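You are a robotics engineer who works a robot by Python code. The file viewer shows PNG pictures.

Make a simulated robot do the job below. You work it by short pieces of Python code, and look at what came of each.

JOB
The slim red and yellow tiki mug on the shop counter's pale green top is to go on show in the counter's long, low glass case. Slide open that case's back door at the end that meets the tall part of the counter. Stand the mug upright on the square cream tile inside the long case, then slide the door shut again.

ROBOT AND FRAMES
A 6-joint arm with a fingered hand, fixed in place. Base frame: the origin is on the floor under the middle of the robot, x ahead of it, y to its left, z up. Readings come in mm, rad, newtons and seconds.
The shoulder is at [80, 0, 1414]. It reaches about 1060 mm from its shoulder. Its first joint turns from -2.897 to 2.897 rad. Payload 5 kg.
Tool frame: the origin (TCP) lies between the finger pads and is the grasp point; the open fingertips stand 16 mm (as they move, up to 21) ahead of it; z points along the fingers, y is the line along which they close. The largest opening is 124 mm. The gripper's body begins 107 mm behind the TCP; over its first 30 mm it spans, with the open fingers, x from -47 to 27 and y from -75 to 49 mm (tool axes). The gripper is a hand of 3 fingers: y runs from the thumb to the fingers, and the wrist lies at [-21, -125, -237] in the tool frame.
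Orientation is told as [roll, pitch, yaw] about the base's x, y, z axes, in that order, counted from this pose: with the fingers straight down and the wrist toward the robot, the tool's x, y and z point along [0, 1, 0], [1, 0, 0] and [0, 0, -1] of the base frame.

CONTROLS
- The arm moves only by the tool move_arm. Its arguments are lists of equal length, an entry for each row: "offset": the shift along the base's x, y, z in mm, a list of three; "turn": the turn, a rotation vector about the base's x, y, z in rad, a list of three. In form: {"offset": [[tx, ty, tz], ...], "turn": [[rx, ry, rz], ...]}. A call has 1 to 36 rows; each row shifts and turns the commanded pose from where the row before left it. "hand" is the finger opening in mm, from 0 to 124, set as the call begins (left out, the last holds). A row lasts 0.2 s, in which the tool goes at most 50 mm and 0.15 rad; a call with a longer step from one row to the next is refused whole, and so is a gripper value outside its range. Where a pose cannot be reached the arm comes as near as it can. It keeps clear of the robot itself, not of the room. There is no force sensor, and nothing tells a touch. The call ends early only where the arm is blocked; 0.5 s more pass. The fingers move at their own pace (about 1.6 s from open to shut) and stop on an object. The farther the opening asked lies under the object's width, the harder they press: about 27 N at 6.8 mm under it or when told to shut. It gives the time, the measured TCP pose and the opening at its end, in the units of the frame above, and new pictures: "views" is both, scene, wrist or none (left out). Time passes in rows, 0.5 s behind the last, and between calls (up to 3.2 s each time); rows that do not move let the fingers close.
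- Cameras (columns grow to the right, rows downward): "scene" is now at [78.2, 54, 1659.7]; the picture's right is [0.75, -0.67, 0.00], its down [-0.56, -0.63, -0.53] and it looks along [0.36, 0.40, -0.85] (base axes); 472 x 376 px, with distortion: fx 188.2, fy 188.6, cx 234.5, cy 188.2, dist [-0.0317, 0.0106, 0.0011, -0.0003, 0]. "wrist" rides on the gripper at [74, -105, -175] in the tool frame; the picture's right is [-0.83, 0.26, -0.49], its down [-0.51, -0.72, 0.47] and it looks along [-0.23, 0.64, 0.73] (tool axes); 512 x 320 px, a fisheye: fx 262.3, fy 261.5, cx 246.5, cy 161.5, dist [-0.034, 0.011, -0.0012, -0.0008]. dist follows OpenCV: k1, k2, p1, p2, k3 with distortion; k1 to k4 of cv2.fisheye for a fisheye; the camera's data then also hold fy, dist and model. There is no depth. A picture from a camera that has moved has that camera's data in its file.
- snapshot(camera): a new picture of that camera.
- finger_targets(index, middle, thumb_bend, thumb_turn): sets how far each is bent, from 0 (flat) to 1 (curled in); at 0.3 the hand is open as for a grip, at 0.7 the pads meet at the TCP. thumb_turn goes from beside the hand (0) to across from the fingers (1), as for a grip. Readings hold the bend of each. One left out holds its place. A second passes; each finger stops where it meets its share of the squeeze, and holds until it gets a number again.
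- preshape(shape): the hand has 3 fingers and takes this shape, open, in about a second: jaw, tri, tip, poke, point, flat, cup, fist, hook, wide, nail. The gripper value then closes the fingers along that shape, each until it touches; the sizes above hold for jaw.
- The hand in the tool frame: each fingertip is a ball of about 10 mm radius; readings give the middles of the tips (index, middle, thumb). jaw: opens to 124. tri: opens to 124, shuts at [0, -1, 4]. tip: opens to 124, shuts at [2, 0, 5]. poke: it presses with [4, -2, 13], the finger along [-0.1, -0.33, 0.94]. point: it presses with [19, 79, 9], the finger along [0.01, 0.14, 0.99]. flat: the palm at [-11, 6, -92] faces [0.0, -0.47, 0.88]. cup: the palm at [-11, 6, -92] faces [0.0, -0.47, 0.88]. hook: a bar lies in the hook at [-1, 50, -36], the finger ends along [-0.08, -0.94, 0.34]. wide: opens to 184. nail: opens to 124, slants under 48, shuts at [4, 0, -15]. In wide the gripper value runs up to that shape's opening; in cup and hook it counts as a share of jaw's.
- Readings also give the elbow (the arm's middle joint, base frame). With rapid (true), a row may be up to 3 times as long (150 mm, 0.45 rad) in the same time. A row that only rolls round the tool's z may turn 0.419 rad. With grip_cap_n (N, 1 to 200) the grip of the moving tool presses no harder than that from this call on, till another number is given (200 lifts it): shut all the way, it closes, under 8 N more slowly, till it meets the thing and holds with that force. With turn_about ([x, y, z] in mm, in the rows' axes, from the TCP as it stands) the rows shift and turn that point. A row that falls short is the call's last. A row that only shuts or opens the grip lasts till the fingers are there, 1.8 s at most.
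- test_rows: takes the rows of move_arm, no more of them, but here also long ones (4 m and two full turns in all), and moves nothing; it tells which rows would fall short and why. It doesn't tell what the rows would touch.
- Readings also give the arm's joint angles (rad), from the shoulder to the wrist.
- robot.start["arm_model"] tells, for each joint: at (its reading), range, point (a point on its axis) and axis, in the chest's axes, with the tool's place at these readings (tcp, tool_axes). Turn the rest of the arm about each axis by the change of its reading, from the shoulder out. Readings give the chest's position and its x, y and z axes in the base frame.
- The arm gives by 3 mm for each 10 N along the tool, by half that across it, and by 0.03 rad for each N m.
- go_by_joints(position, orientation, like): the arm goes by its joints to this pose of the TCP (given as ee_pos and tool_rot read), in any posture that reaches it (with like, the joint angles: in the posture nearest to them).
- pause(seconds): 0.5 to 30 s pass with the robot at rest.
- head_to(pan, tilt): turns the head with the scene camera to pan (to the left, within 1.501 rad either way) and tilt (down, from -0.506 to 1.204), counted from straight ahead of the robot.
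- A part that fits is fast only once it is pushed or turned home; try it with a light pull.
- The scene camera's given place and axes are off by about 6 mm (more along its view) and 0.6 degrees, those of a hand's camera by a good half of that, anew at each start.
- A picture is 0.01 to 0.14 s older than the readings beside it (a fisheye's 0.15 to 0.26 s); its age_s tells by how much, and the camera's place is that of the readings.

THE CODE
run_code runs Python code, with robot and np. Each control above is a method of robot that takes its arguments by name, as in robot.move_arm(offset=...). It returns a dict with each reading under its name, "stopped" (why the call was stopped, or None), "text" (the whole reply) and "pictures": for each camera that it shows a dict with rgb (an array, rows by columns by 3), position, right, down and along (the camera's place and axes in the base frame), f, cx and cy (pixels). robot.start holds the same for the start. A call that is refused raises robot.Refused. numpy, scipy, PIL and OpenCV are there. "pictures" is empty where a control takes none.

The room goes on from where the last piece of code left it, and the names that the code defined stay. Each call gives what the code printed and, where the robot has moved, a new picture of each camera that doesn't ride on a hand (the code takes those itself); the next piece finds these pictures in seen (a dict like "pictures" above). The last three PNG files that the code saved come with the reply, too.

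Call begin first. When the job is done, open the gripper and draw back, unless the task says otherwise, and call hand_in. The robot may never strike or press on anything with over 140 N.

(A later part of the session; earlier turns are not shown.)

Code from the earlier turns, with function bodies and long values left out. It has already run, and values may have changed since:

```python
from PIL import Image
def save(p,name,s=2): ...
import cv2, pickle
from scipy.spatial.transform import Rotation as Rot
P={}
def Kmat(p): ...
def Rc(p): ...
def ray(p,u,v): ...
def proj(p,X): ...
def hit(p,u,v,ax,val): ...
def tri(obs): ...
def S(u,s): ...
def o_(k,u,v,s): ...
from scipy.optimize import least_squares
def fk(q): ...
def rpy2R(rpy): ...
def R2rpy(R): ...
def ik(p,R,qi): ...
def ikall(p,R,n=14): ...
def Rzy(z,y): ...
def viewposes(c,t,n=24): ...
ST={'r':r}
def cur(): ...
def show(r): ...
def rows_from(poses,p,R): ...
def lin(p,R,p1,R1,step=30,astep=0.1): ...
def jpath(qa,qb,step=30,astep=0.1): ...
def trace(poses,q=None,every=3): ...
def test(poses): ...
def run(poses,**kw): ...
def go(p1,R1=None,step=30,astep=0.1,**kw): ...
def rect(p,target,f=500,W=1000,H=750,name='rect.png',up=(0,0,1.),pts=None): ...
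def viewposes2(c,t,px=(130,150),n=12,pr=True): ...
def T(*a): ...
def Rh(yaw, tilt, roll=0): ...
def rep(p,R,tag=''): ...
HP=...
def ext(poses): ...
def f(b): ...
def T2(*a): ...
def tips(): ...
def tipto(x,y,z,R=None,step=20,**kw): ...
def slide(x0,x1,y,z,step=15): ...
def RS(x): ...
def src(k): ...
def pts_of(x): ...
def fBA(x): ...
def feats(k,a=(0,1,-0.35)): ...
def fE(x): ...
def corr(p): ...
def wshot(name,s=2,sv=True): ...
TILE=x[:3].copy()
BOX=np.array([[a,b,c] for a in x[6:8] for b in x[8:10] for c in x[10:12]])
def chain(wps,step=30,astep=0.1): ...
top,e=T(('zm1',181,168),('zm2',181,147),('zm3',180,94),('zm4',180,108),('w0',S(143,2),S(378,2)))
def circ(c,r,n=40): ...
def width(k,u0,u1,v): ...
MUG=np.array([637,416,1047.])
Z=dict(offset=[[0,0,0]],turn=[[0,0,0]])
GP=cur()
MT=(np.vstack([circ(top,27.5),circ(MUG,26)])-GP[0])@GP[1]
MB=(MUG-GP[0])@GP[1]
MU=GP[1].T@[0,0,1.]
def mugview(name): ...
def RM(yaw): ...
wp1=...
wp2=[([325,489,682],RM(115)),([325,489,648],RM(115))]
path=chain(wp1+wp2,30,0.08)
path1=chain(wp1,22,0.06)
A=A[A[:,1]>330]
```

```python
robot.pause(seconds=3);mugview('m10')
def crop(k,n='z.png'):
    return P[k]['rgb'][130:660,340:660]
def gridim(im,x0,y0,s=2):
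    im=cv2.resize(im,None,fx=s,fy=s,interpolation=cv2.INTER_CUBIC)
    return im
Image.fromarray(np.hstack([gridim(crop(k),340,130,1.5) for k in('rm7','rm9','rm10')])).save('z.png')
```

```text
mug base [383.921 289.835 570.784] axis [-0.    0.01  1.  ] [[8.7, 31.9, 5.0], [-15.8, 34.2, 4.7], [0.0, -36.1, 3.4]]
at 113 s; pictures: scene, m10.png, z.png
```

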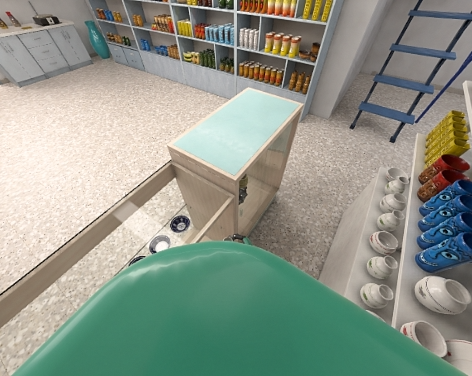

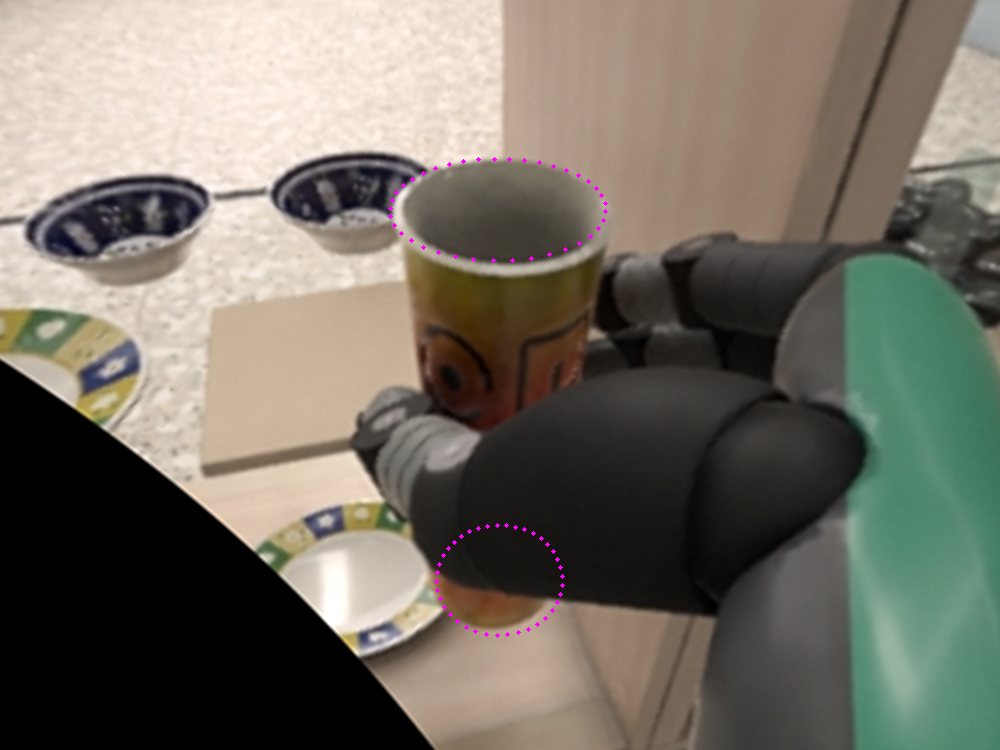

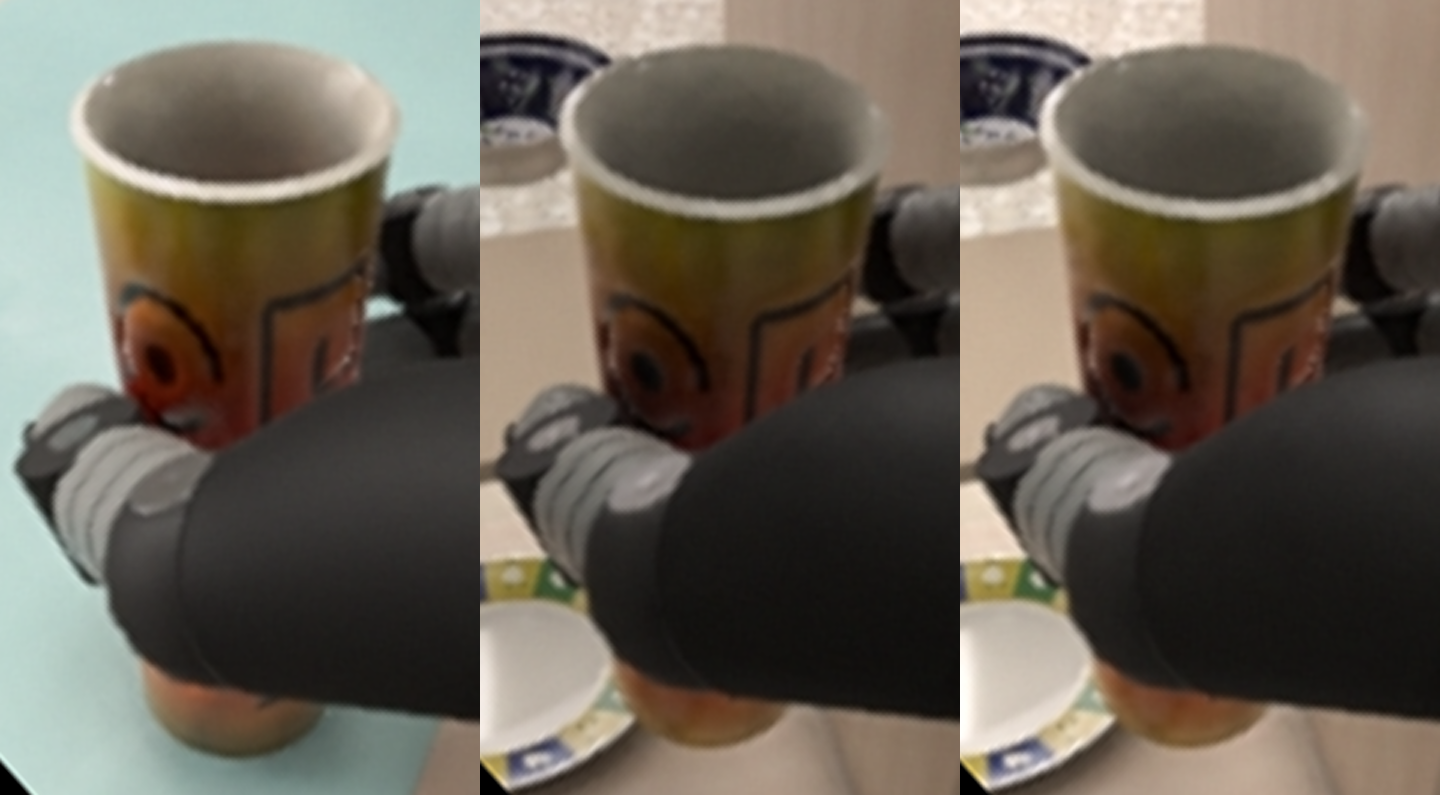

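```python
def fitmug(k,a,b,rim,base):
    def model(x):
        Rm=Rot.from_rotvec([x[0],x[1],0]).as_matrix();c=a+b@(MB+110*MU)+[x[3],x[4],x[2]]
        return c+circ([0,0,58],28.2,400)@Rm.T,c+circ([0,0,-109],25.8,400)@Rm.T,Rm,c
    def f(x):
        t,bb,_,_=model(x);t=proj(P[k],t);bb=proj(P[k],bb);o=[]
        for ring,pp in((t,rim),(bb,base)):
            cen=ring.mean(0)
            for q in pp:
                q=np.array(q)/1.5+[340,130];o.append(cv2.pointPolygonTest(ring.astype(np.float32),(float(q[0]),float(q[1])),True)/1.2)
        return np.r_[o,x[2]/1.5,x[3]/1.0,x[4]/1.0]
    s=least_squares(f,np.ones(5)*1e-3,diff_step=None,x_scale=[.01,.01,1,1,1],jac=lambda x:np.array([(f(x+d)-f(x-d))/(2*d.sum()) for d in np.diag([.003,.003,.3,.3,.3])]).T)
    _,_,Rm,c=model(s.x);print(k,s.x,s.fun.round(1));return Rm[:,2],c-110*Rm[:,2]
ax7,b7=fitmug('rm7',GP[0],GP[1],[(70,117),(403,118),(236,40),(236,203)],[(236,757),(143,680),(323,712)])
a,b,_=cur()
ax10,b10=fitmug('rm10',a,b,[(80,128),(410,135),(240,45),(250,221)],[(225,746),(132,665),(303,712)])
print(ax7,b7,ax10,b10)
```

```text
rm7 [ 0.002 -0.004  0.688 -1.495 -0.093] [ 0.1  0.2 -1.3 -0.7 -0.3 -0.6 -0.6  0.5 -1.5 -0.1]
rm10 [ 0.034  0.021 -0.712 -0.398 -0.428] [ 1.   1.2 -1.4 -0.8 -0.2 -0.5 -0.7 -0.5 -0.4 -0.4]
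[-0.004 -0.002  1.   ] [ 635.967  416.075 1047.689] [ 0.021 -0.034  0.999] [381.22  294.246 570.155]
at 113 s; pictures: none, as the robot has not moved
```

```python
a,b,_=cur()
MB=(b10-a)@b;MU=b.T@ax10
Rm=Rot.align_vectors([ax10],[[0,0,1.]])[0].as_matrix()
MT=(np.vstack([b10+circ([0,0,168],28)@Rm.T,b10+circ([0,0,0],26)@Rm.T])-a)@b
RP=Rm.T@b;print(RP@MU,RP@MB)
def base_to(v): return np.array(v,float)-RP@MB
path=chain([(base_to([380,300,575]),RP),(base_to([325,489,572]),RP)],14,0.03)
trace(path+lin(path[-1][0],RP,base_to([325,489,533]),RP));test(path+[(base_to([325,489,533]),RP)])
run(path);mugview('m11')
TC=np.array([[TILE[0]+i*74,TILE[1]+j*74,TILE[2]] for i in(-1,1) for j in(-1,1)])
a,b,_=cur();P['rm11']=rect(P['m11'],a+[0,0,-40],f=600,name='m11.png',pts=np.vstack([a+MT@b.T,TC,circ(TILE,26,20)]))
```

```text
[ 0. -0.  1.] [  -0.24     1.595 -112.795]
0 tcp [382. 294. 685.] cam [339. 136. 830.] wr [363.  40. 774.] el [ 70.  -2. 997.] q [-0.14 -0.12  0.    1.16  1.43 -1.04 -0.72] e 0.0
3 tcp [373. 324. 687.] cam [328. 168. 835.] wr [353.  72. 781.] el [ 62.  -5. 997.] q [-0.26 -0.14  0.    1.19  1.45 -0.94 -0.68] e 0.0
6 tcp [362. 361. 687.] cam [317. 206. 834.] wr [342. 110. 780.] el [ 65.  -7. 997.] q [-0.4  -0.13  0.    1.19  1.51 -0.82 -0.67] e 0.0
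9 tcp [351. 399. 686.] cam [306. 244. 834.] wr [331. 148. 779.] el [ 73.  -5. 997.] q [-0.53 -0.12  0.    1.17  1.58 -0.7  -0.67] e 0.0
12 tcp [340. 437. 686.] cam [295. 282. 833.] wr [320. 185. 779.] el [ 83.   2. 996.] q [-0.66 -0.09  0.    1.14  1.65 -0.59 -0.68] e 0.0
15 tcp [329. 475. 685.] cam [284. 320. 832.] wr [309. 223. 778.] el [ 95.  14. 997.] q [-0.77 -0.05  0.    1.09  1.73 -0.49 -0.71] e 0.0
18 tcp [325. 487. 646.] cam [281. 332. 793.] wr [305. 236. 739.] el [ 125.   47. 1002.] q [-0.81  0.06  0.    0.83  2.04 -0.51 -1.04] e 0.0
every row is in reach
fingertips at the last pose, as now bent (base frame): [[351.0, 509.0, 653.0], [358.0, 499.0, 630.0], [292.0, 475.0, 645.0]]
t 117.1 pos [325.4, 486.7, 686.1] rpy [1.088, 0.0, 0.436] gap 47.2 q [-0.806, -0.028, 0.0, 1.066, 1.785, -0.469, -0.744] stopped None
mug base [324.71  489.172 573.323] axis [ 0.004 -0.008  1.   ] [[8.7, 31.9, 5.0], [-15.1, 33.4, 4.2], [0.0, -36.1, 3.4]]
at 118 s; pictures: scene, m11.png
```

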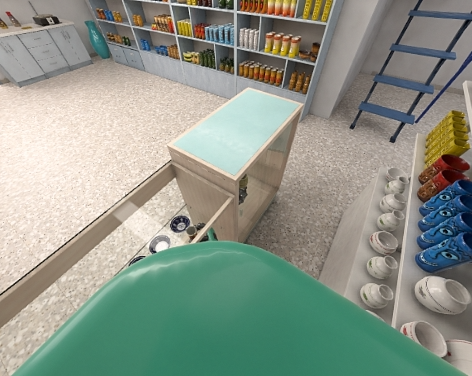

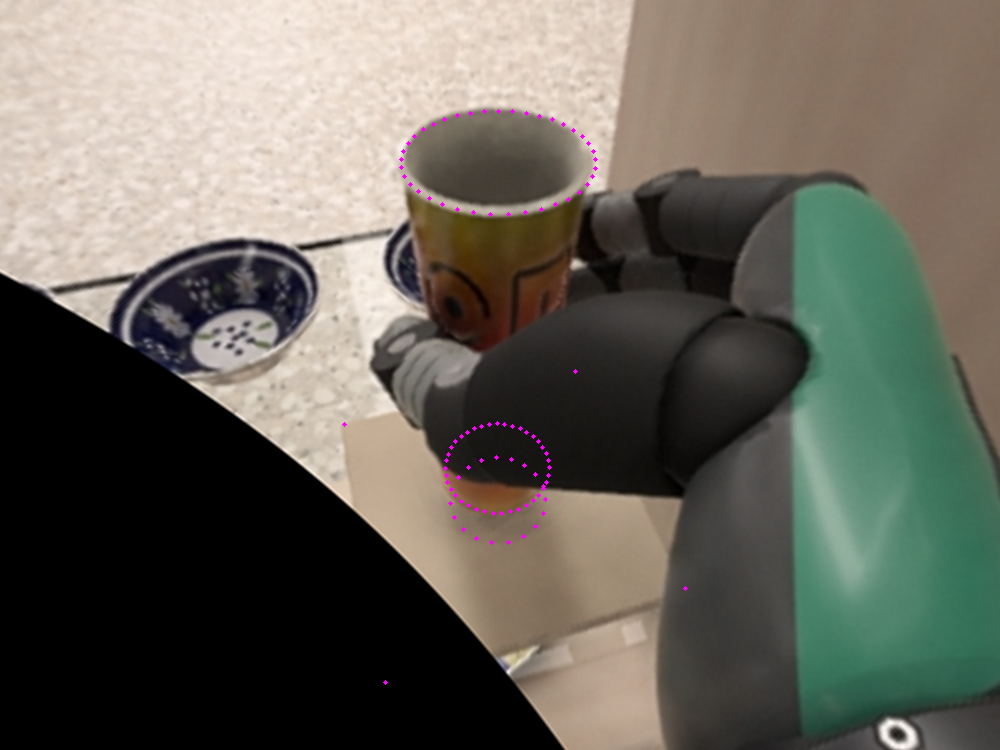

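```python
def mb():
    a,b,q=cur();a2,b2,_=fk(q);return (a+b@MB).round(1),(a2+b2@MB).round(1),(b@MU).round(3)
def dz(d,n=1,**kw):
    r=robot.move_arm(offset=[[0,0,d/n]]*n,turn=[[0,0,0]]*n,**kw);ST['r']=r;print(d,mb(),r['finger_gap'],r['stopped'],r['fingertips']);return r
print(mb());dz(-25,5)
ims=[]
def small(k):
    p=wshot(k,sv=False);a,b,_=cur();ims.append(rect(p,a+[0,0,-40],f=800,W=300,H=640,name=None)['rgb'])
small('d0')
for i in range(4):
    dz(-2.5);small('d%d'%(i+1))
Image.fromarray(np.hstack(ims)).save('z.png')
```

```text
(array([324.7, 489.2, 573.3]), array([324.9, 489. , 572.2]), array([ 0.004, -0.008,  1.   ]))
-25 (array([326.6, 489.3, 549.2]), array([326.6, 489.9, 548.9]), array([-0.004, -0.002,  1.   ])) 47.2 None [[8.7, 31.9, 5.0], [-15.1, 33.4, 4.2], [0.0, -36.1, 3.4]]
-2.5 (array([327.2, 488.7, 544.9]), array([326.1, 489.3, 545.1]), array([-0.004, -0.002,  1.   ])) 47.2 None [[8.7, 31.9, 5.0], [-15.1, 33.4, 4.2], [0.0, -36.1, 3.4]]
-2.5 (array([326.4, 489.9, 542.3]), array([326.1, 488.4, 541.7]), array([-0.003, -0.001,  1.   ])) 47.2 None [[8.7, 31.9, 5.0], [-15.1, 33.4, 4.2], [0.0, -36.1, 3.4]]
-2.5 (array([325.7, 491.2, 542.3]), array([326.5, 490.1, 540.8]), array([-0.002, -0.005,  1.   ])) 47.2 None [[8.7, 31.9, 5.0], [-14.9, 33.4, 4.5], [0.5, -35.7, 3.2]]
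-2.5 (array([326.4, 491.1, 539.8]), array([327.9, 490.7, 540.8]), array([-0.004, -0.006,  1.   ])) 47.2 None [[8.7, 31.9, 5.0], [-15.0, 33.1, 3.8], [0.5, -35.7, 3.2]]
at 123 s; pictures: scene, z.png
```

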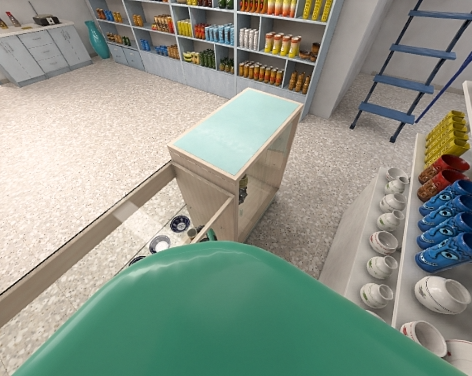

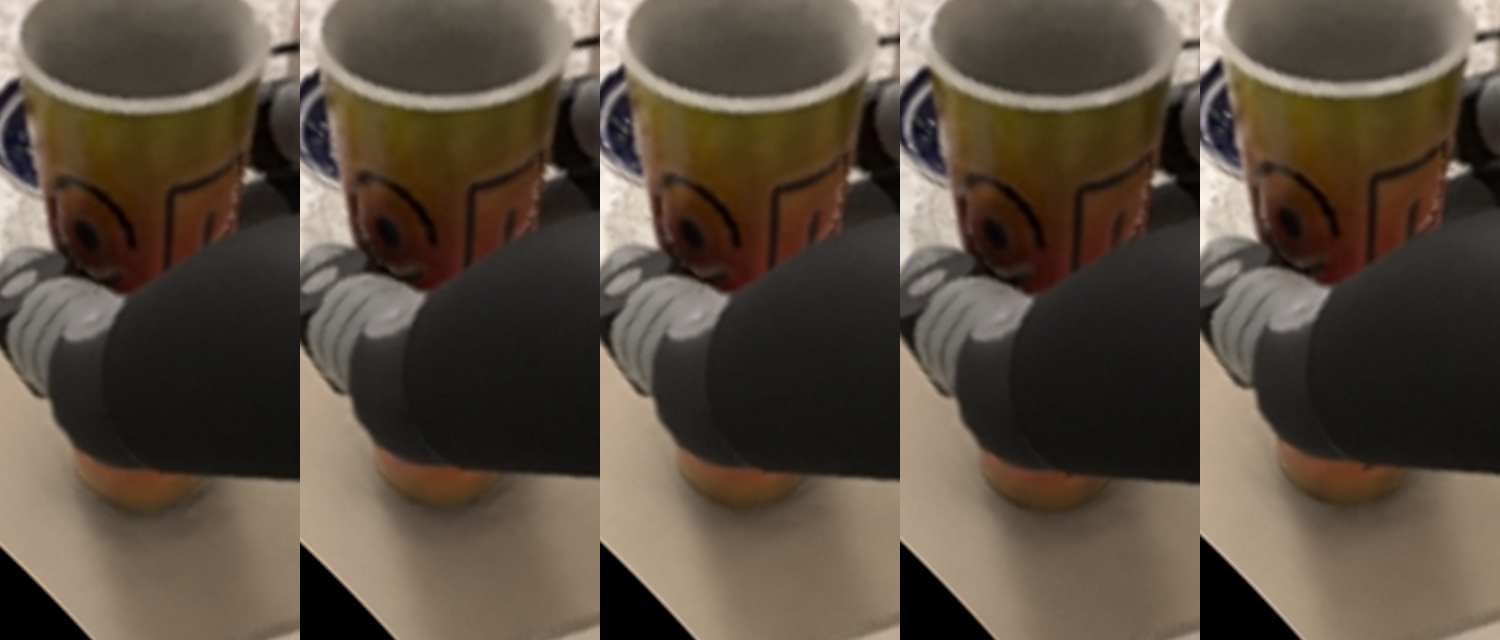

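```python
dz(1.0)
show(robot.move_arm(hand=0,grip_cap_n=5,**Z));robot.pause(seconds=0.5)
show(robot.move_arm(hand=58,**Z));robot.pause(seconds=0.5)
show(robot.move_arm(hand=105,**Z))
p=wshot('m12',sv=False);a,b,_=cur()
P['rm12']=rect(p,a+[0,0,-40],f=600,name='m12.png',pts=np.vstack([circ([326,490,541],26),circ([326,490,709],28),TC]))
```

```text
1.0 (array([327.4, 491.5, 540.8]), array([327.7, 490.8, 541.1]), array([-0.004, -0.007,  1.   ])) 47.2 None [[8.7, 31.9, 5.0], [-15.0, 33.1, 3.8], [0.7, -35.8, 4.1]]
t 124.5 pos [327.3, 489.6, 653.7] rpy [1.084, -0.007, 0.437] gap 47.5 q [-0.805, 0.049, 0.0, 0.866, 2.007, -0.51, -1.002] stopped None
t 126.2 pos [326.2, 487.2, 652.5] rpy [1.082, -0.005, 0.439] gap 57.3 q [-0.805, 0.052, 0.0, 0.855, 2.016, -0.511, -1.012] stopped None
t 127.7 pos [326.2, 487.3, 652.6] rpy [1.082, -0.005, 0.439] gap 107.3 q [-0.805, 0.052, 0.0, 0.855, 2.016, -0.511, -1.012] stopped None
at 128 s; pictures: scene, m12.png
```

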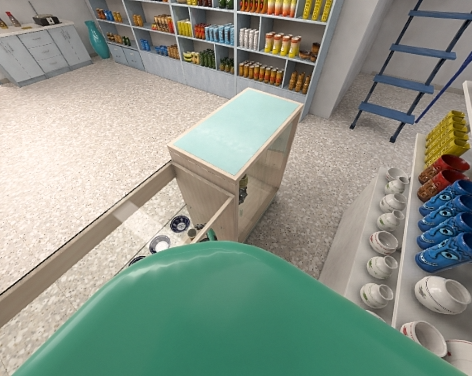

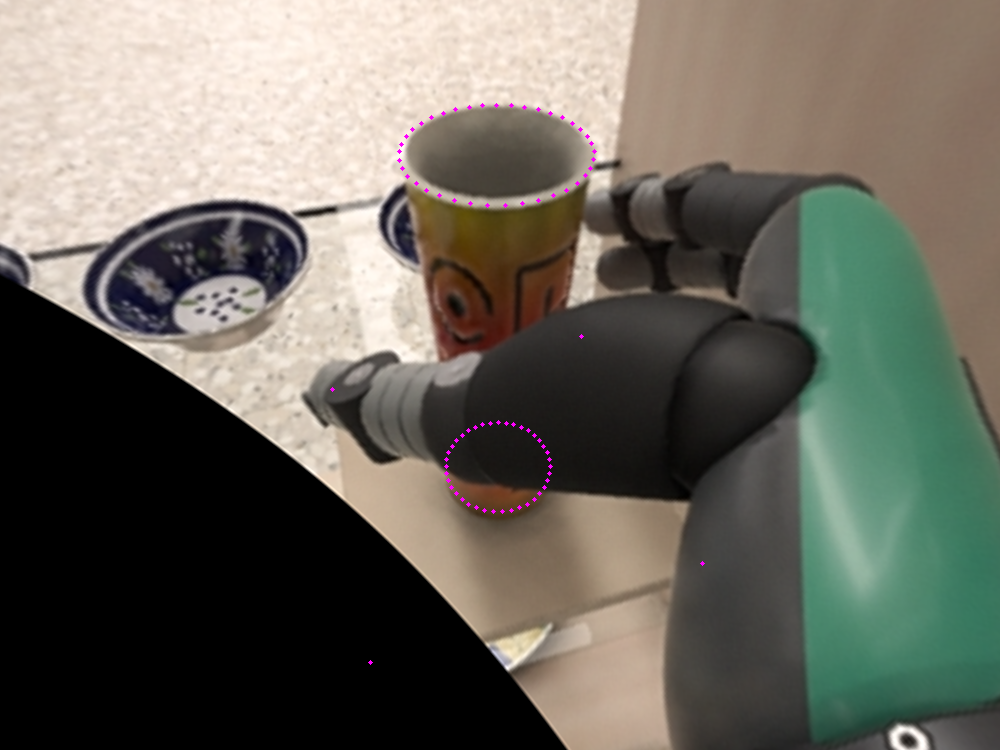

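```python
a,b,_=cur();h=np.array([np.cos(np.radians(115)),np.sin(np.radians(115)),0])
path=chain([(a-70*h+[0,0,8],b),([370,330,685],b),([385,230,700],b)],15)
ext(path);test(path);run(path)
p=wshot('m13',sv=False)
P['rm13']=rect(p,[325,489,620],f=700,name='m13.png',pts=np.vstack([circ([326,490,541],26),circ([326,490,709],28),TC]))
```

```text
hand extent [245.  63. 614.] [497. 538. 869.]
every row is in reach
fingertips at the last pose, as now bent (base frame): [[437.0, 265.0, 705.0], [441.0, 254.0, 684.0], [324.0, 206.0, 697.0]]
t 132.5 pos [383.6, 231.3, 698.7] rpy [1.083, -0.007, 0.436] gap 107.3 q [0.077, -0.152, 0.0, 1.236, 1.309, -1.234, -0.719] stopped None
at 133 s; pictures: scene, m13.png
```

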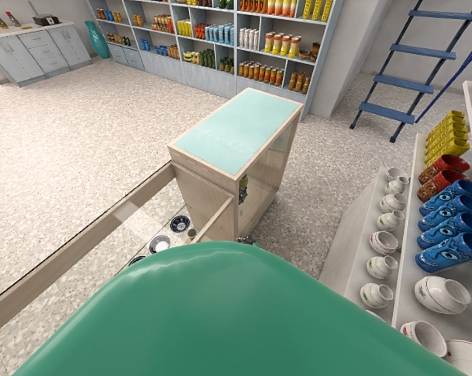

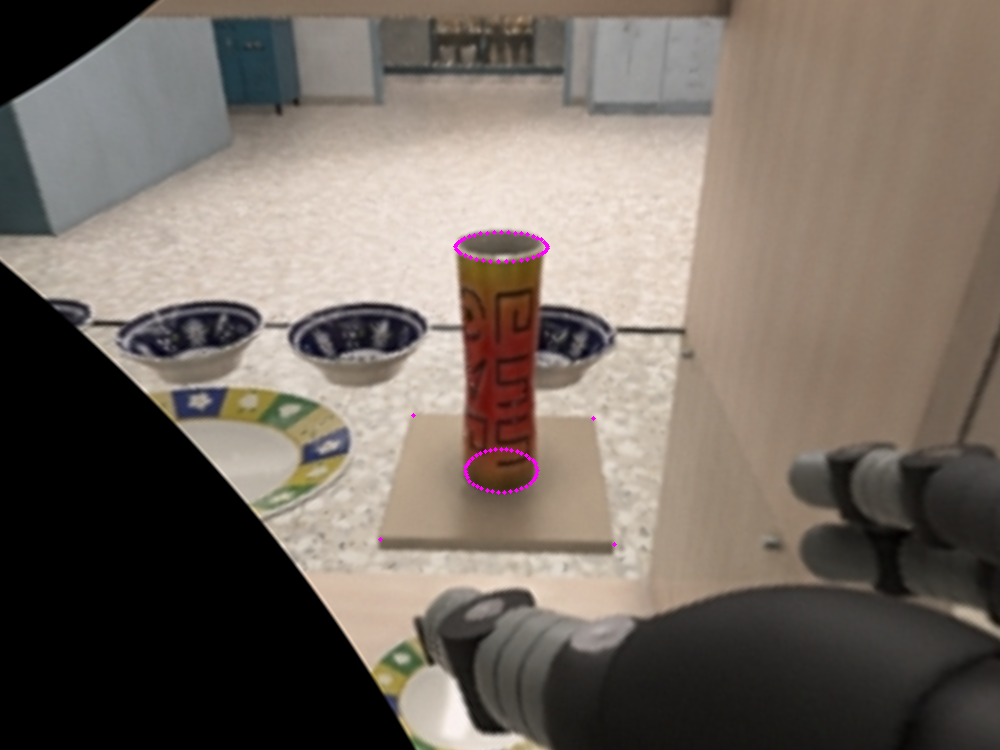

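```python
go([420,210,740],Rh(105,15,40))
robot.move_arm(grip_cap_n=200,**Z)
r=show(robot.preshape(shape='point'));r=show(robot.pause(seconds=1))
r=show(robot.finger_targets(index=0.29,middle=1.0,thumb_bend=0.0,thumb_turn=1.0));r=show(robot.pause(seconds=2));print(r['fingertips'],r['bend'])
FTS=np.array(r['fingertips']);FT=FTS[0]
def RC(x):
    t=np.clip((440-x)/380,0,1.1)
    return Rh(94+10*t**2,-6,90+68*t)
def tp(x,y,z): return (np.array([x,y,z],float)-RC(x)@FT,RC(x))
def cslide(x0,x1,y,z,step=15):
    n=int(np.ceil(abs(x1-x0)/step));return [tp(x0+(x1-x0)*i/n,y,z) for i in range(1,n+1)]
path=chain([tp(380,280,665),tp(250,300,660),tp(150,315,660),tp(60,325,660)],30,0.12)
trace(path);test(path);print([round((a+b@FTS[2])[1]) for a,b in path])
p2=[tp(60,357,660)]+cslide(60,460,357,660,25);trace(p2,ik(*path[-1],[-0.5,-0.2,0,1.3,1.3,-1.6,2])[0]);print([(a+b@FTS[2]).round().tolist() for a,b in p2])
```

```text
t 135.2 pos [420.2, 208.6, 739.9] rpy [1.233, 0.672, 0.047] gap 107.3 q [0.087, -0.223, 0.0, 1.524, 1.0, -1.211, 0.349] stopped None
t 137.0 pos [420.1, 208.6, 739.8] rpy [1.235, 0.669, 0.048] gap 0.1 q [0.087, -0.223, 0.0, 1.524, 1.002, -1.213, 0.346] stopped None
t 138.0 pos [419.9, 208.7, 739.8] rpy [1.235, 0.669, 0.048] gap 0.1 q [0.087, -0.223, 0.0, 1.524, 1.002, -1.211, 0.346] stopped None
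t 139.3 pos [419.9, 208.7, 739.8] rpy [1.233, 0.667, 0.049] gap 109.1 q [0.087, -0.223, 0.0, 1.524, 1.002, -1.211, 0.346] stopped None
t 141.3 pos [420.0, 208.7, 739.8] rpy [1.235, 0.669, 0.049] gap 157.0 q [0.087, -0.223, 0.0, 1.524, 1.002, -1.211, 0.346] stopped None
[[9.0, 75.0, 2.8], [-13.6, -9.7, -69.5], [1.2, -97.0, -9.0]] [0.28, 1.0, 0.01, 0.96]
0 tcp [417. 215. 740.] cam [433.  69. 902.] wr [374. -20. 864.] el [ 30.   3. 999.] q [ 0.07 -0.22  0.    1.52  0.98 -1.24  0.47] e 0.0
3 tcp [406. 233. 740.] cam [463.  78. 883.] wr [387.  -5. 864.] el [ 43.   0. 998.] q [ 0.02 -0.19  0.    1.49  0.94 -1.34  0.83] e 0.0
6 tcp [396. 251. 740.] cam [483.  85. 851.] wr [399.   9. 856.] el [ 57.  -1. 997.] q [-0.03 -0.15  0.    1.44  0.96 -1.44  1.15] e 0.0
9 tcp [386. 270. 740.] cam [490.  92. 811.] wr [407.  21. 841.] el [ 72.  -1. 997.] q [-0.07 -0.12  0.    1.36  1.03 -1.52  1.44] e 0.0
12 tcp [311. 288. 730.] cam [443. 119. 771.] wr [376.  45. 825.] el [ 53.  -4. 997.] q [-0.15 -0.16  0.    1.36  1.04 -1.63  1.66] e 0.0
15 tcp [231. 309. 717.] cam [383. 152. 721.] wr [343.  76. 795.] el [ 46. -10. 998.] q [-0.28 -0.18  0.    1.28  1.11 -1.7   1.87] e 0.0
18 tcp [152. 328. 702.] cam [314. 186. 668.] wr [304. 112. 753.] el [ 55. -13. 997.] q [-0.47 -0.16  0.    1.12  1.22 -1.72  2.02] e 0.0
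19 tcp [126. 335. 696.] cam [289. 197. 650.] wr [289. 125. 737.] el [ 63. -11. 997.] q [-0.54 -0.14  0.    1.04  1.27 -1.72  2.05] e 0.0
every row is in reach
fingertips at the last pose, as now bent (base frame): [[60.0, 325.0, 661.0], [146.0, 266.0, 705.0], [217.0, 344.0, 730.0]]
[204, 210, 217, 223, 228, 234, 239, 243, 248, 252, 260, 267, 275, 283, 293, 304, 314, 324, 334, 344]
0 tcp [126. 367. 696.] cam [289. 229. 650.] wr [289. 157. 737.] el [ 78.  -2. 996.] q [-0.64 -0.1   0.    1.    1.34 -1.64  2.08] e 0.0
3 tcp [191. 359. 710.] cam [350. 209. 694.] wr [324. 134. 775.] el [ 65.  -9. 997.] q [-0.5  -0.14  0.    1.17  1.23 -1.61  2.  ] e 0.0
6 tcp [253. 353. 722.] cam [401. 192. 735.] wr [352. 117. 804.] el [ 62.  -8. 997.] q [-0.41 -0.14  0.    1.27  1.16 -1.55  1.88] e 0.0
9 tcp [313. 350. 730.] cam [444. 179. 771.] wr [376. 106. 825.] el [ 68.  -5. 997.] q [-0.34 -0.13  0.    1.32  1.11 -1.47  1.75] e 0.0
12 tcp [371. 347. 734.] cam [481. 170. 800.] wr [400.  99. 835.] el [ 82.   0. 996.] q [-0.3  -0.09  0.    1.32  1.09 -1.36  1.58] e 0.0
15 tcp [428. 346. 734.] cam [515. 165. 820.] wr [426.  96. 834.] el [106.   7. 997.] q [-0.27 -0.03  0.    1.25  1.1  -1.24  1.37] e 0.0
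16 tcp [452. 346. 734.] cam [537. 164. 821.] wr [448.  96. 834.] el [128.  12. 999.] q [-0.25  0.02  0.    1.19  1.1  -1.24  1.35] e 0.0
[[217.0, 376.0, 730.0], [236.0, 370.0, 742.0], [255.0, 364.0, 753.0], [273.0, 359.0, 764.0], [289.0, 354.0, 774.0], [305.0, 350.0, 784.0], [320.0, 346.0, 793.0], [334.0, 342.0, 801.0], [348.0, 339.0, 808.0], [361.0, 336.0, 814.0], [373.0, 334.0, 819.0], [385.0, 332.0, 823.0], [397.0, 330.0, 826.0], [409.0, 329.0, 829.0], [420.0, 328.0, 830.0], [432.0, 327.0, 830.0], [454.0, 327.0, 830.0]]
at 141 s; pictures: scene
```

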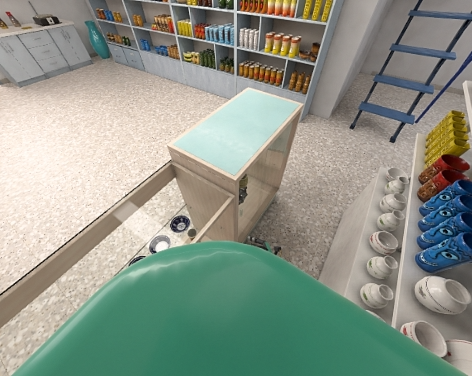

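```python
def RC(x):
    t=np.clip((440-x)/380,0,1.1)
    return Rh(94+5*t**2,-6,90+68*t)
path=chain([tp(380,280,665),tp(250,300,660),tp(150,315,660),tp(58,322,660)],25,0.1)
trace(path,every=5);test(path);run(path);print(tips())
p=wshot('c1',sv=False)
P['rc1']=rect(p,[90,360,660],f=1000,name='c1.png',pts=np.vstack([BOX+[93-478.6,0,0],tips()]))
```

```text
0 tcp [417. 214. 740.] cam [432.  68. 902.] wr [373. -21. 864.] el [  30.    3. 1000.] q [ 0.07 -0.22  0.    1.52  0.98 -1.24  0.45] e 0.0
5 tcp [403. 239. 740.] cam [471.  80. 873.] wr [391.  -0. 862.] el [ 47.  -0. 998.] q [ 0.   -0.18  0.    1.48  0.94 -1.37  0.94] e 0.0
10 tcp [389. 265. 740.] cam [489.  89. 823.] wr [405.  18. 845.] el [ 67.  -1. 997.] q [-0.05 -0.13  0.    1.38  1.01 -1.5   1.36] e 0.0
15 tcp [305. 289. 729.] cam [436. 118. 768.] wr [370.  45. 823.] el [ 47.  -5. 998.] q [-0.15 -0.18  0.    1.36  1.05 -1.63  1.68] e 0.0
20 tcp [204. 313. 713.] cam [353. 153. 703.] wr [318.  79. 781.] el [ 34. -15. 999.] q [-0.32 -0.21  0.    1.26  1.16 -1.69  1.93] e 0.0
24 tcp [125. 326. 696.] cam [276. 175. 649.] wr [270. 103. 736.] el [ 41. -22. 999.] q [-0.5  -0.2   0.    1.09  1.3  -1.68  2.06] e 0.0
every row is in reach
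fingertips at the last pose, as now bent (base frame): [[58.0, 322.0, 661.0], [139.0, 256.0, 706.0], [217.0, 328.0, 729.0]]
t 146.6 pos [125.0, 325.1, 695.8] rpy [-1.682, 0.372, -3.033] gap 157.0 q [-0.494, -0.209, 0.0, 1.096, 1.304, -1.681, 2.063] stopped None
[[ 58.251 321.627 660.496]
 [139.536 255.687 704.732]
 [216.58  326.221 729.016]]
at 147 s; pictures: scene, c1.png
```

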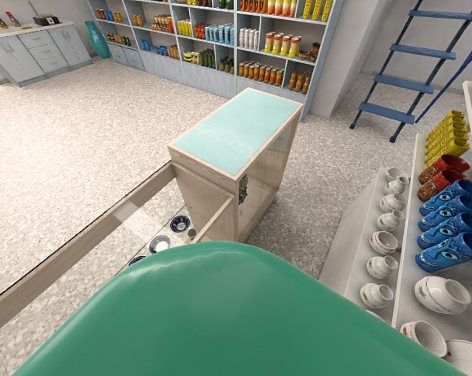

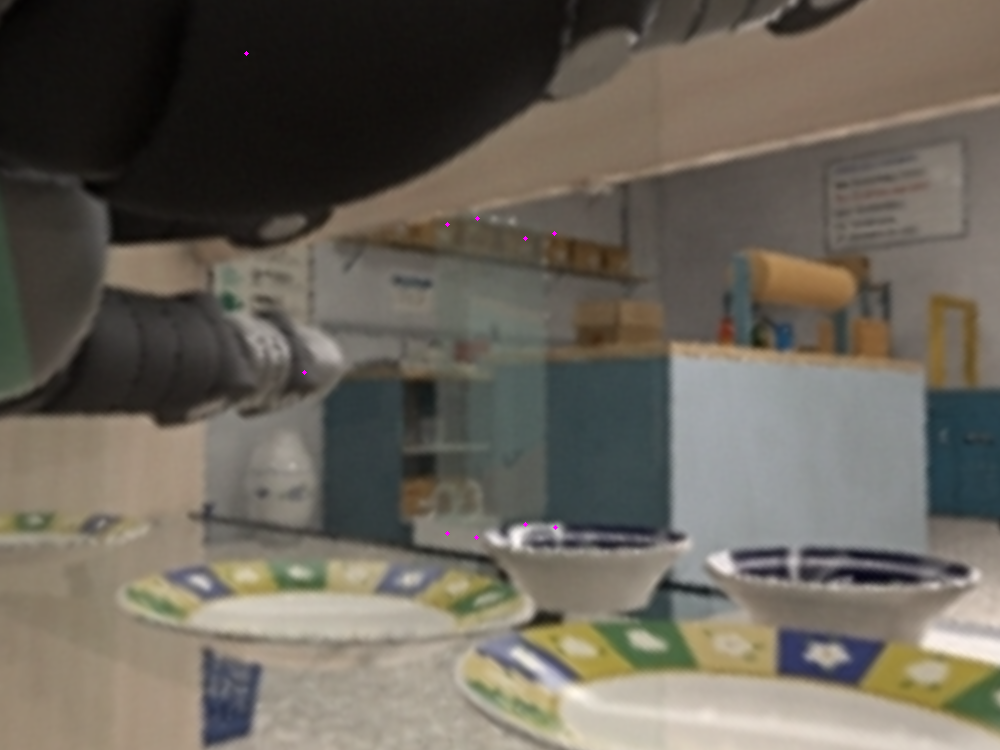

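```python
run(chain([tp(56,358,660)],10));print(tips()[0])
run(cslide(56,150,358,660,6));print(tips(),ST['r']['fingertips'])
p=wshot('c2',sv=False);t=tips()[0]
P['rc2']=rect(p,[170,360,660],f=800,name='c2.png',pts=np.vstack([BOX+[t[0]+10-467.7,0,0],tips()]))
```

```text
t 148.4 pos [122.4, 363.4, 694.1] rpy [-1.683, 0.374, -3.024] gap 157.0 q [-0.642, -0.159, 0.0, 1.049, 1.391, -1.576, 2.087] stopped None
[ 55.753 359.343 658.666]
t 152.1 pos [201.7, 353.0, 713.8] rpy [-1.695, 0.65, -3.085] gap 160.7 q [-0.468, -0.171, 0.0, 1.227, 1.23, -1.587, 1.997] stopped None
[[144.262 352.13  660.414]
 [210.454 282.733 723.559]
 [280.686 348.679 770.668]] [[8.0, 78.0, 1.4], [-13.6, -9.7, -69.5], [1.2, -97.0, -9.0]]
at 153 s; pictures: scene, c2.png
```

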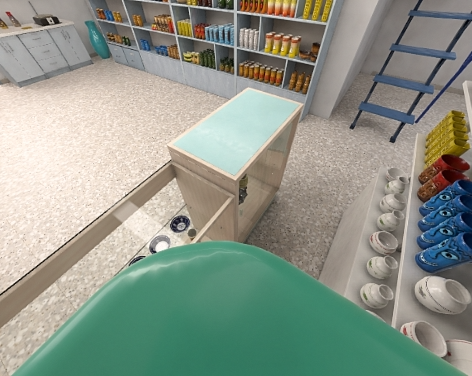

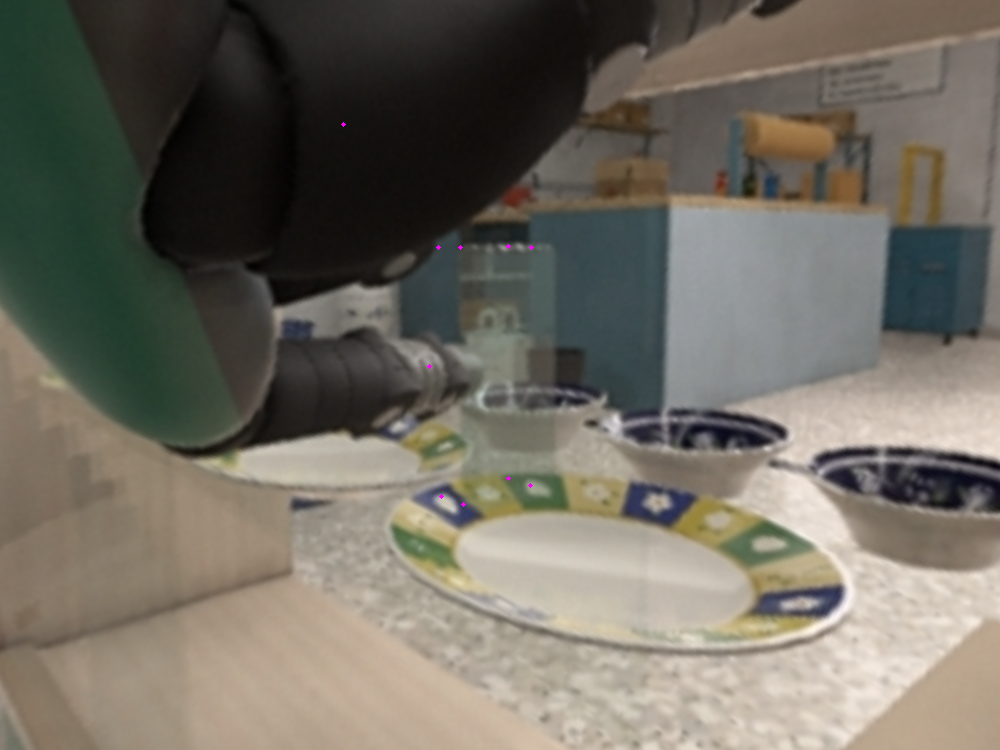

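```python
r=show(robot.pause(seconds=0.5));print(tips()[0])
run(cslide(148,420,359,660,8));print(tips(),ST['r']['fingertips'])
p=wshot('c3');r=show(robot.pause(seconds=0.5));t=tips()[0];print(t)
P['rc3']=rect(p,[450,360,660],f=800,name='rc3.png',pts=np.vstack([BOX+[t[0]+10-467.7,0,0],tips()]))
```

```text
t 153.2 pos [205.4, 356.2, 715.4] rpy [-1.705, 0.657, -3.096] gap 157.6 q [-0.471, -0.169, 0.0, 1.227, 1.237, -1.576, 1.988] stopped None
[147.95  356.244 667.002]
t 160.8 pos [415.5, 347.0, 733.3] rpy [-2.605, 1.446, 2.177] gap 176.2 q [-0.279, -0.045, 0.0, 1.267, 1.1, -1.255, 1.417] stopped None
[[427.444 334.93  637.574]
 [407.221 276.067 736.355]
 [424.165 328.236 828.506]] [[17.1, 92.9, -23.0], [-13.6, -9.7, -69.5], [1.2, -97.0, -9.0]]
t 161.8 pos [415.3, 347.2, 733.4] rpy [-2.635, 1.448, 2.146] gap 176.2 q [-0.281, -0.047, 0.0, 1.269, 1.1, -1.251, 1.415] stopped None
[427.663 334.747 637.776]
at 162 s; pictures: scene, c3.png, rc3.png
```

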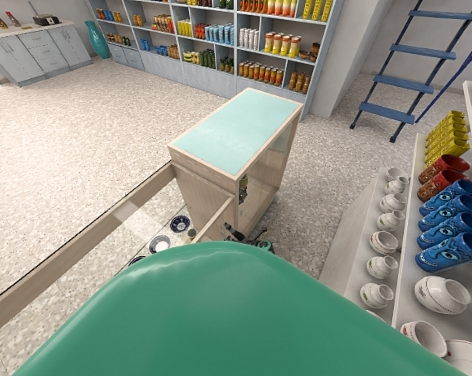

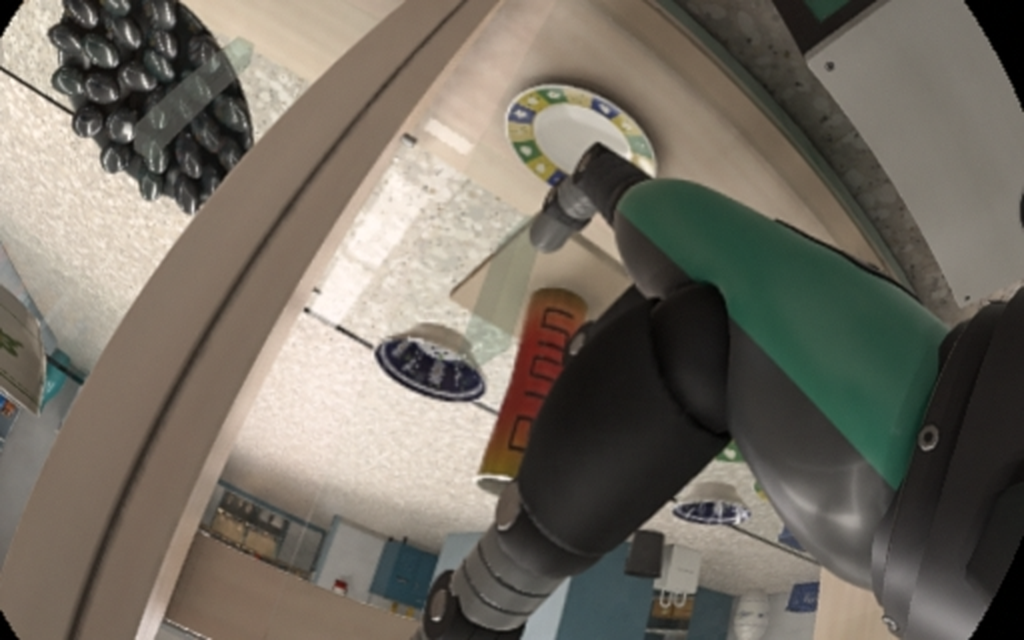

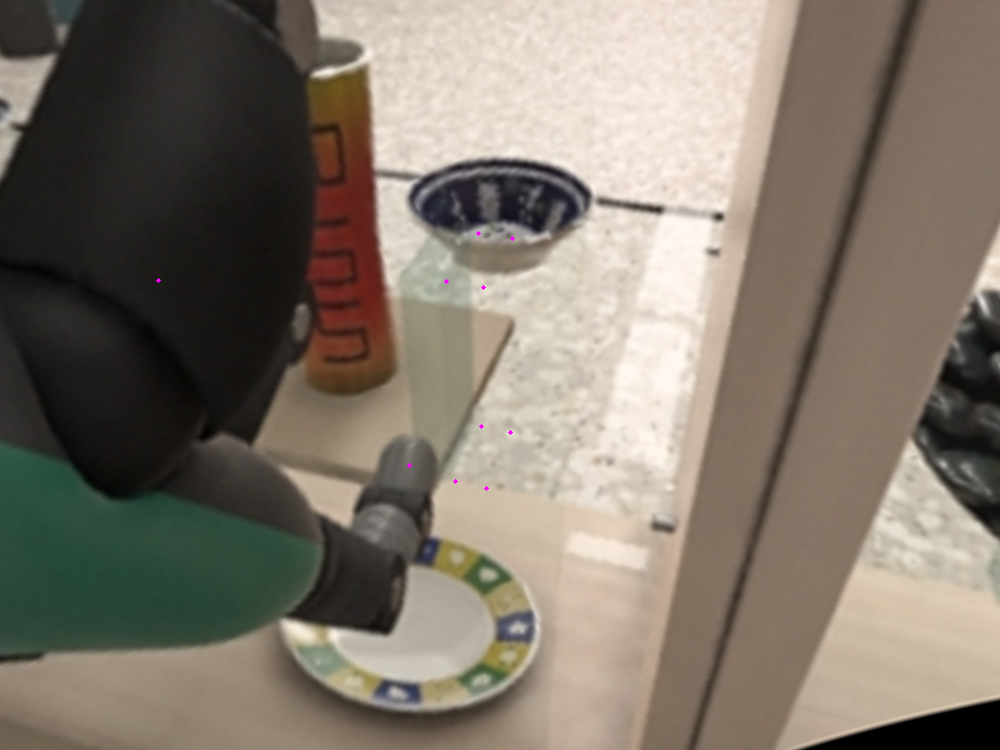

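```python
r=show(robot.move_arm(offset=[[-2,-8,0]]*5,turn=[[0,0,0]]*5));r=show(robot.pause(seconds=1.5));print(r['fingertips'],r['bend'])
p=wshot('c4',sv=False);print(tips())
P['rc4']=rect(p,[450,360,660],f=1000,name='rc4.png',pts=np.vstack([BOX+[-44,0,0],tips()]))
```

```text
t 163.2 pos [404.8, 307.0, 733.3] rpy [-2.635, 1.449, 2.146] gap 176.2 q [-0.175, -0.093, 0.0, 1.316, 1.075, -1.34, 1.368] stopped None
t 164.7 pos [404.7, 307.3, 733.3] rpy [-2.635, 1.448, 2.146] gap 176.2 q [-0.175, -0.093, 0.0, 1.314, 1.075, -1.34, 1.367] stopped None
[[17.1, 92.8, -23.4], [-13.6, -9.7, -69.5], [1.2, -97.0, -9.0]] [0.2, 1.0, 0.01, 0.96]
[[417.063 294.847 637.676]
 [396.321 236.376 736.292]
 [412.943 288.487 828.534]]
at 165 s; pictures: scene, rc4.png
```

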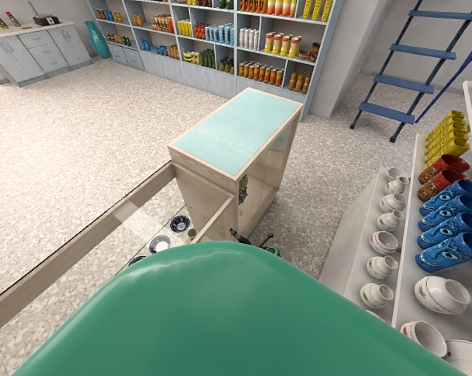

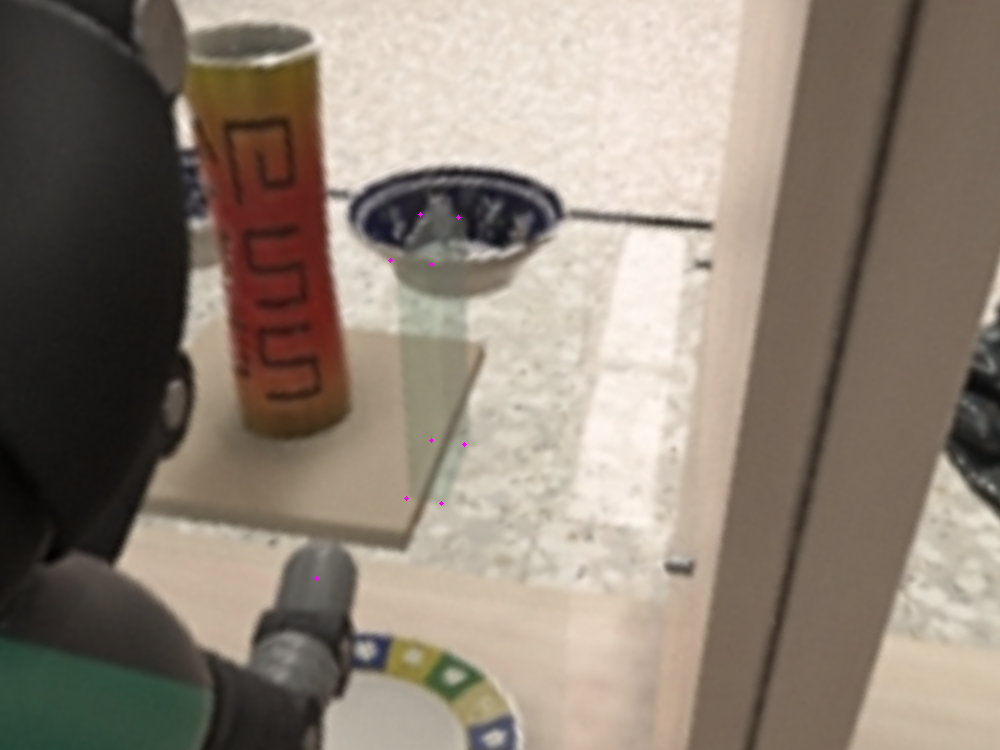

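```python
r=show(robot.move_arm(offset=[[0,-15,0]]*2,turn=[[0,0,0]]*2))
r=show(robot.preshape(shape='point'));r=show(robot.pause(seconds=2));print(r['fingertips'],r['bend'])
r=show(robot.finger_targets(thumb_bend=0.0,thumb_turn=1.0));r=show(robot.pause(seconds=2));print(r['fingertips'],r['bend'])
FTS=np.array(r['fingertips']);FT=FTS[0]
```

```text
t 166.0 pos [403.6, 277.1, 735.2] rpy [-2.629, 1.449, 2.155] gap 176.2 q [-0.082, -0.105, 0.0, 1.33, 1.052, -1.417, 1.328] stopped None
t 166.9 pos [403.9, 277.3, 735.3] rpy [-2.634, 1.448, 2.149] gap 0.0 q [-0.082, -0.103, 0.0, 1.33, 1.052, -1.417, 1.328] stopped None
t 168.9 pos [403.9, 277.4, 735.3] rpy [-2.636, 1.448, 2.149] gap 0.0 q [-0.082, -0.105, 0.0, 1.33, 1.052, -1.417, 1.328] stopped None
[[18.8, 77.8, -0.4], [-13.6, -9.7, -69.5], [23.3, 37.0, -32.5]] [0.28, 1.0, 1.0, 0.87]
t 170.1 pos [403.9, 277.4, 735.3] rpy [-2.636, 1.448, 2.149] gap 106.3 q [-0.082, -0.105, 0.0, 1.33, 1.052, -1.417, 1.328] stopped None
t 172.1 pos [403.9, 277.4, 735.3] rpy [-2.636, 1.448, 2.149] gap 160.4 q [-0.082, -0.105, 0.0, 1.33, 1.052, -1.417, 1.328] stopped None
[[18.8, 77.8, -0.4], [-13.6, -9.7, -69.5], [1.5, -96.8, -8.7]] [0.28, 1.0, 0.01, 0.96]
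at 172 s; pictures: scene
```

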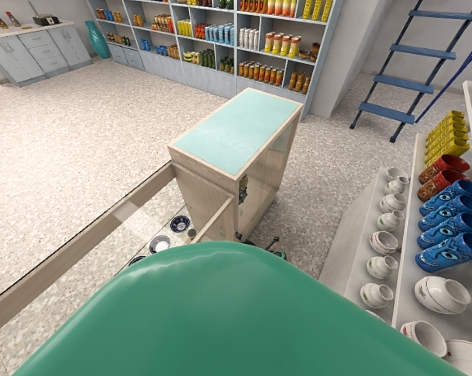

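```python
RE=Rh(87,-6,90)
def te(x,y,z=660): return (np.array([x,y,z],float)-RE@FT,RE)
path=chain([te(403,325),te(402,360)],12,0.05);test(path+[te(470,360)]);run(path);print(tips()[0],ST['r']['fingertips'])
run(chain([te(445,360)],4));r=show(robot.pause(seconds=0.5));print(tips()[0],r['fingertips'])
p=wshot('c5',sv=False)
P['rc5']=rect(p,[470,360,660],f=1000,name='rc5.png',pts=np.vstack([BOX,tips()]))
```

```text
every row is in reach
fingertips at the last pose, as now bent (base frame): [[472.0, 360.0, 658.0], [435.0, 284.0, 738.0], [454.0, 335.0, 831.0]]
t 173.9 pos [385.4, 352.7, 735.1] rpy [3.134, 1.47, 1.507] gap 160.4 q [-0.374, -0.197, 0.0, 1.419, 1.131, -1.035, 1.466] stopped None
[404.647 359.059 657.669] [[18.8, 77.8, -0.4], [-13.6, -9.7, -69.5], [1.5, -96.8, -8.7]]
t 176.5 pos [423.1, 355.7, 737.5] rpy [-2.995, 1.469, 1.665] gap 160.7 q [-0.328, -0.108, 0.0, 1.342, 1.121, -1.089, 1.468] stopped None
t 177.0 pos [423.0, 355.8, 737.5] rpy [-3.009, 1.468, 1.653] gap 160.9 q [-0.328, -0.108, 0.0, 1.342, 1.122, -1.087, 1.466] stopped None
[438.127 363.252 659.121] [[15.8, 78.6, 0.2], [-13.6, -9.7, -69.5], [1.5, -96.8, -8.7]]
at 177 s; pictures: scene, rc5.png
```

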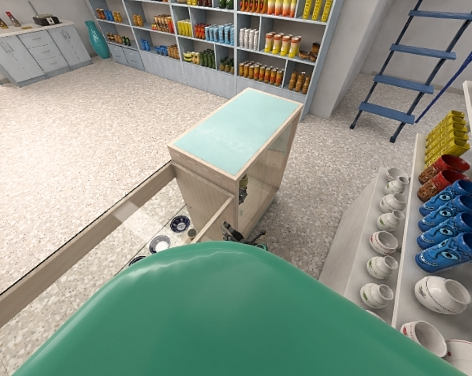

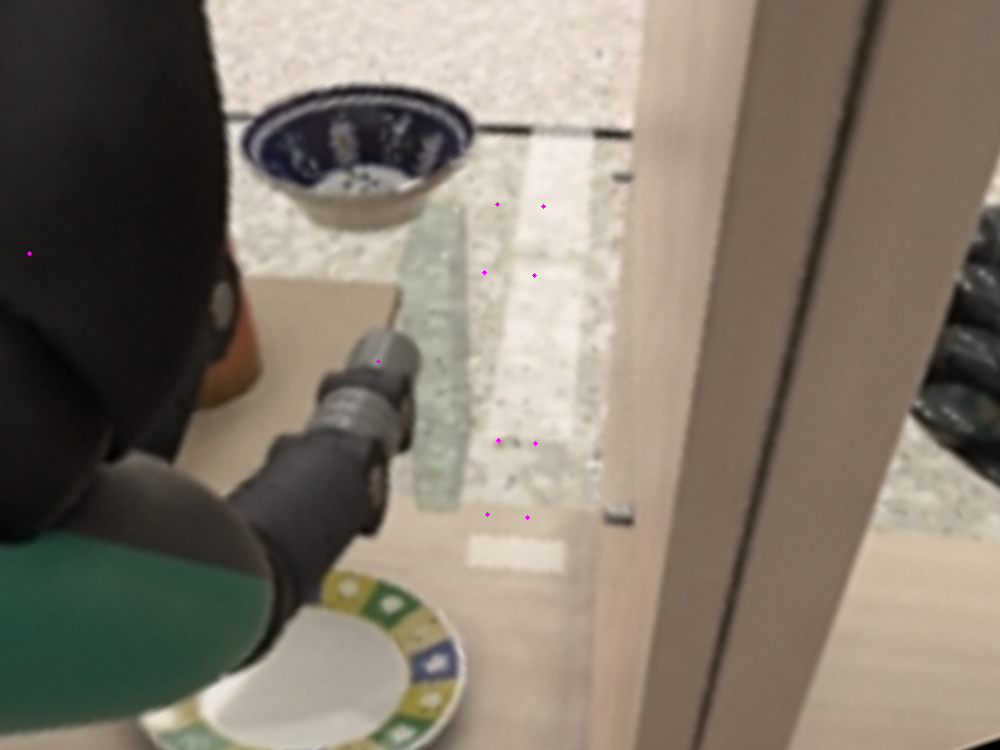

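```python
def dx(d,n=1):
    r=robot.move_arm(offset=[[d/n,0,0]]*n,turn=[[0,0,0]]*n);r=robot.pause(seconds=0.5);ST['r']=r;print(d,tips()[0].round(1),r['ee_pos'],r['fingertips'][0],r['stopped'])
ims=[]
def sm(k):
    p=wshot(k,sv=False);rect(p,[480,360,660],f=1000,W=300,H=500,name='t.png',pts=BOX);ims.append(np.array(Image.open('t.png')))
dx(14,4);sm('e0')
for i in range(3):
    dx(4,2);sm('e%d'%(i+1))
Image.fromarray(np.hstack(ims)).save('z.png')
```

```text
14 [452.1 362.  658.9] [437.1, 354.6, 737.3] [15.8, 78.6, 0.2] None
4 [456.3 362.9 659. ] [441.3, 355.6, 737.4] [15.8, 78.6, 0.2] None
4 [459.9 360.5 658.4] [445.2, 353.7, 735.5] [15.8, 77.2, -0.2] None
4 [459.2 361.5 658.5] [447.6, 354.3, 735.4] [13.3, 77.0, 0.0] None
at 185 s; pictures: scene, t.png, z.png
```

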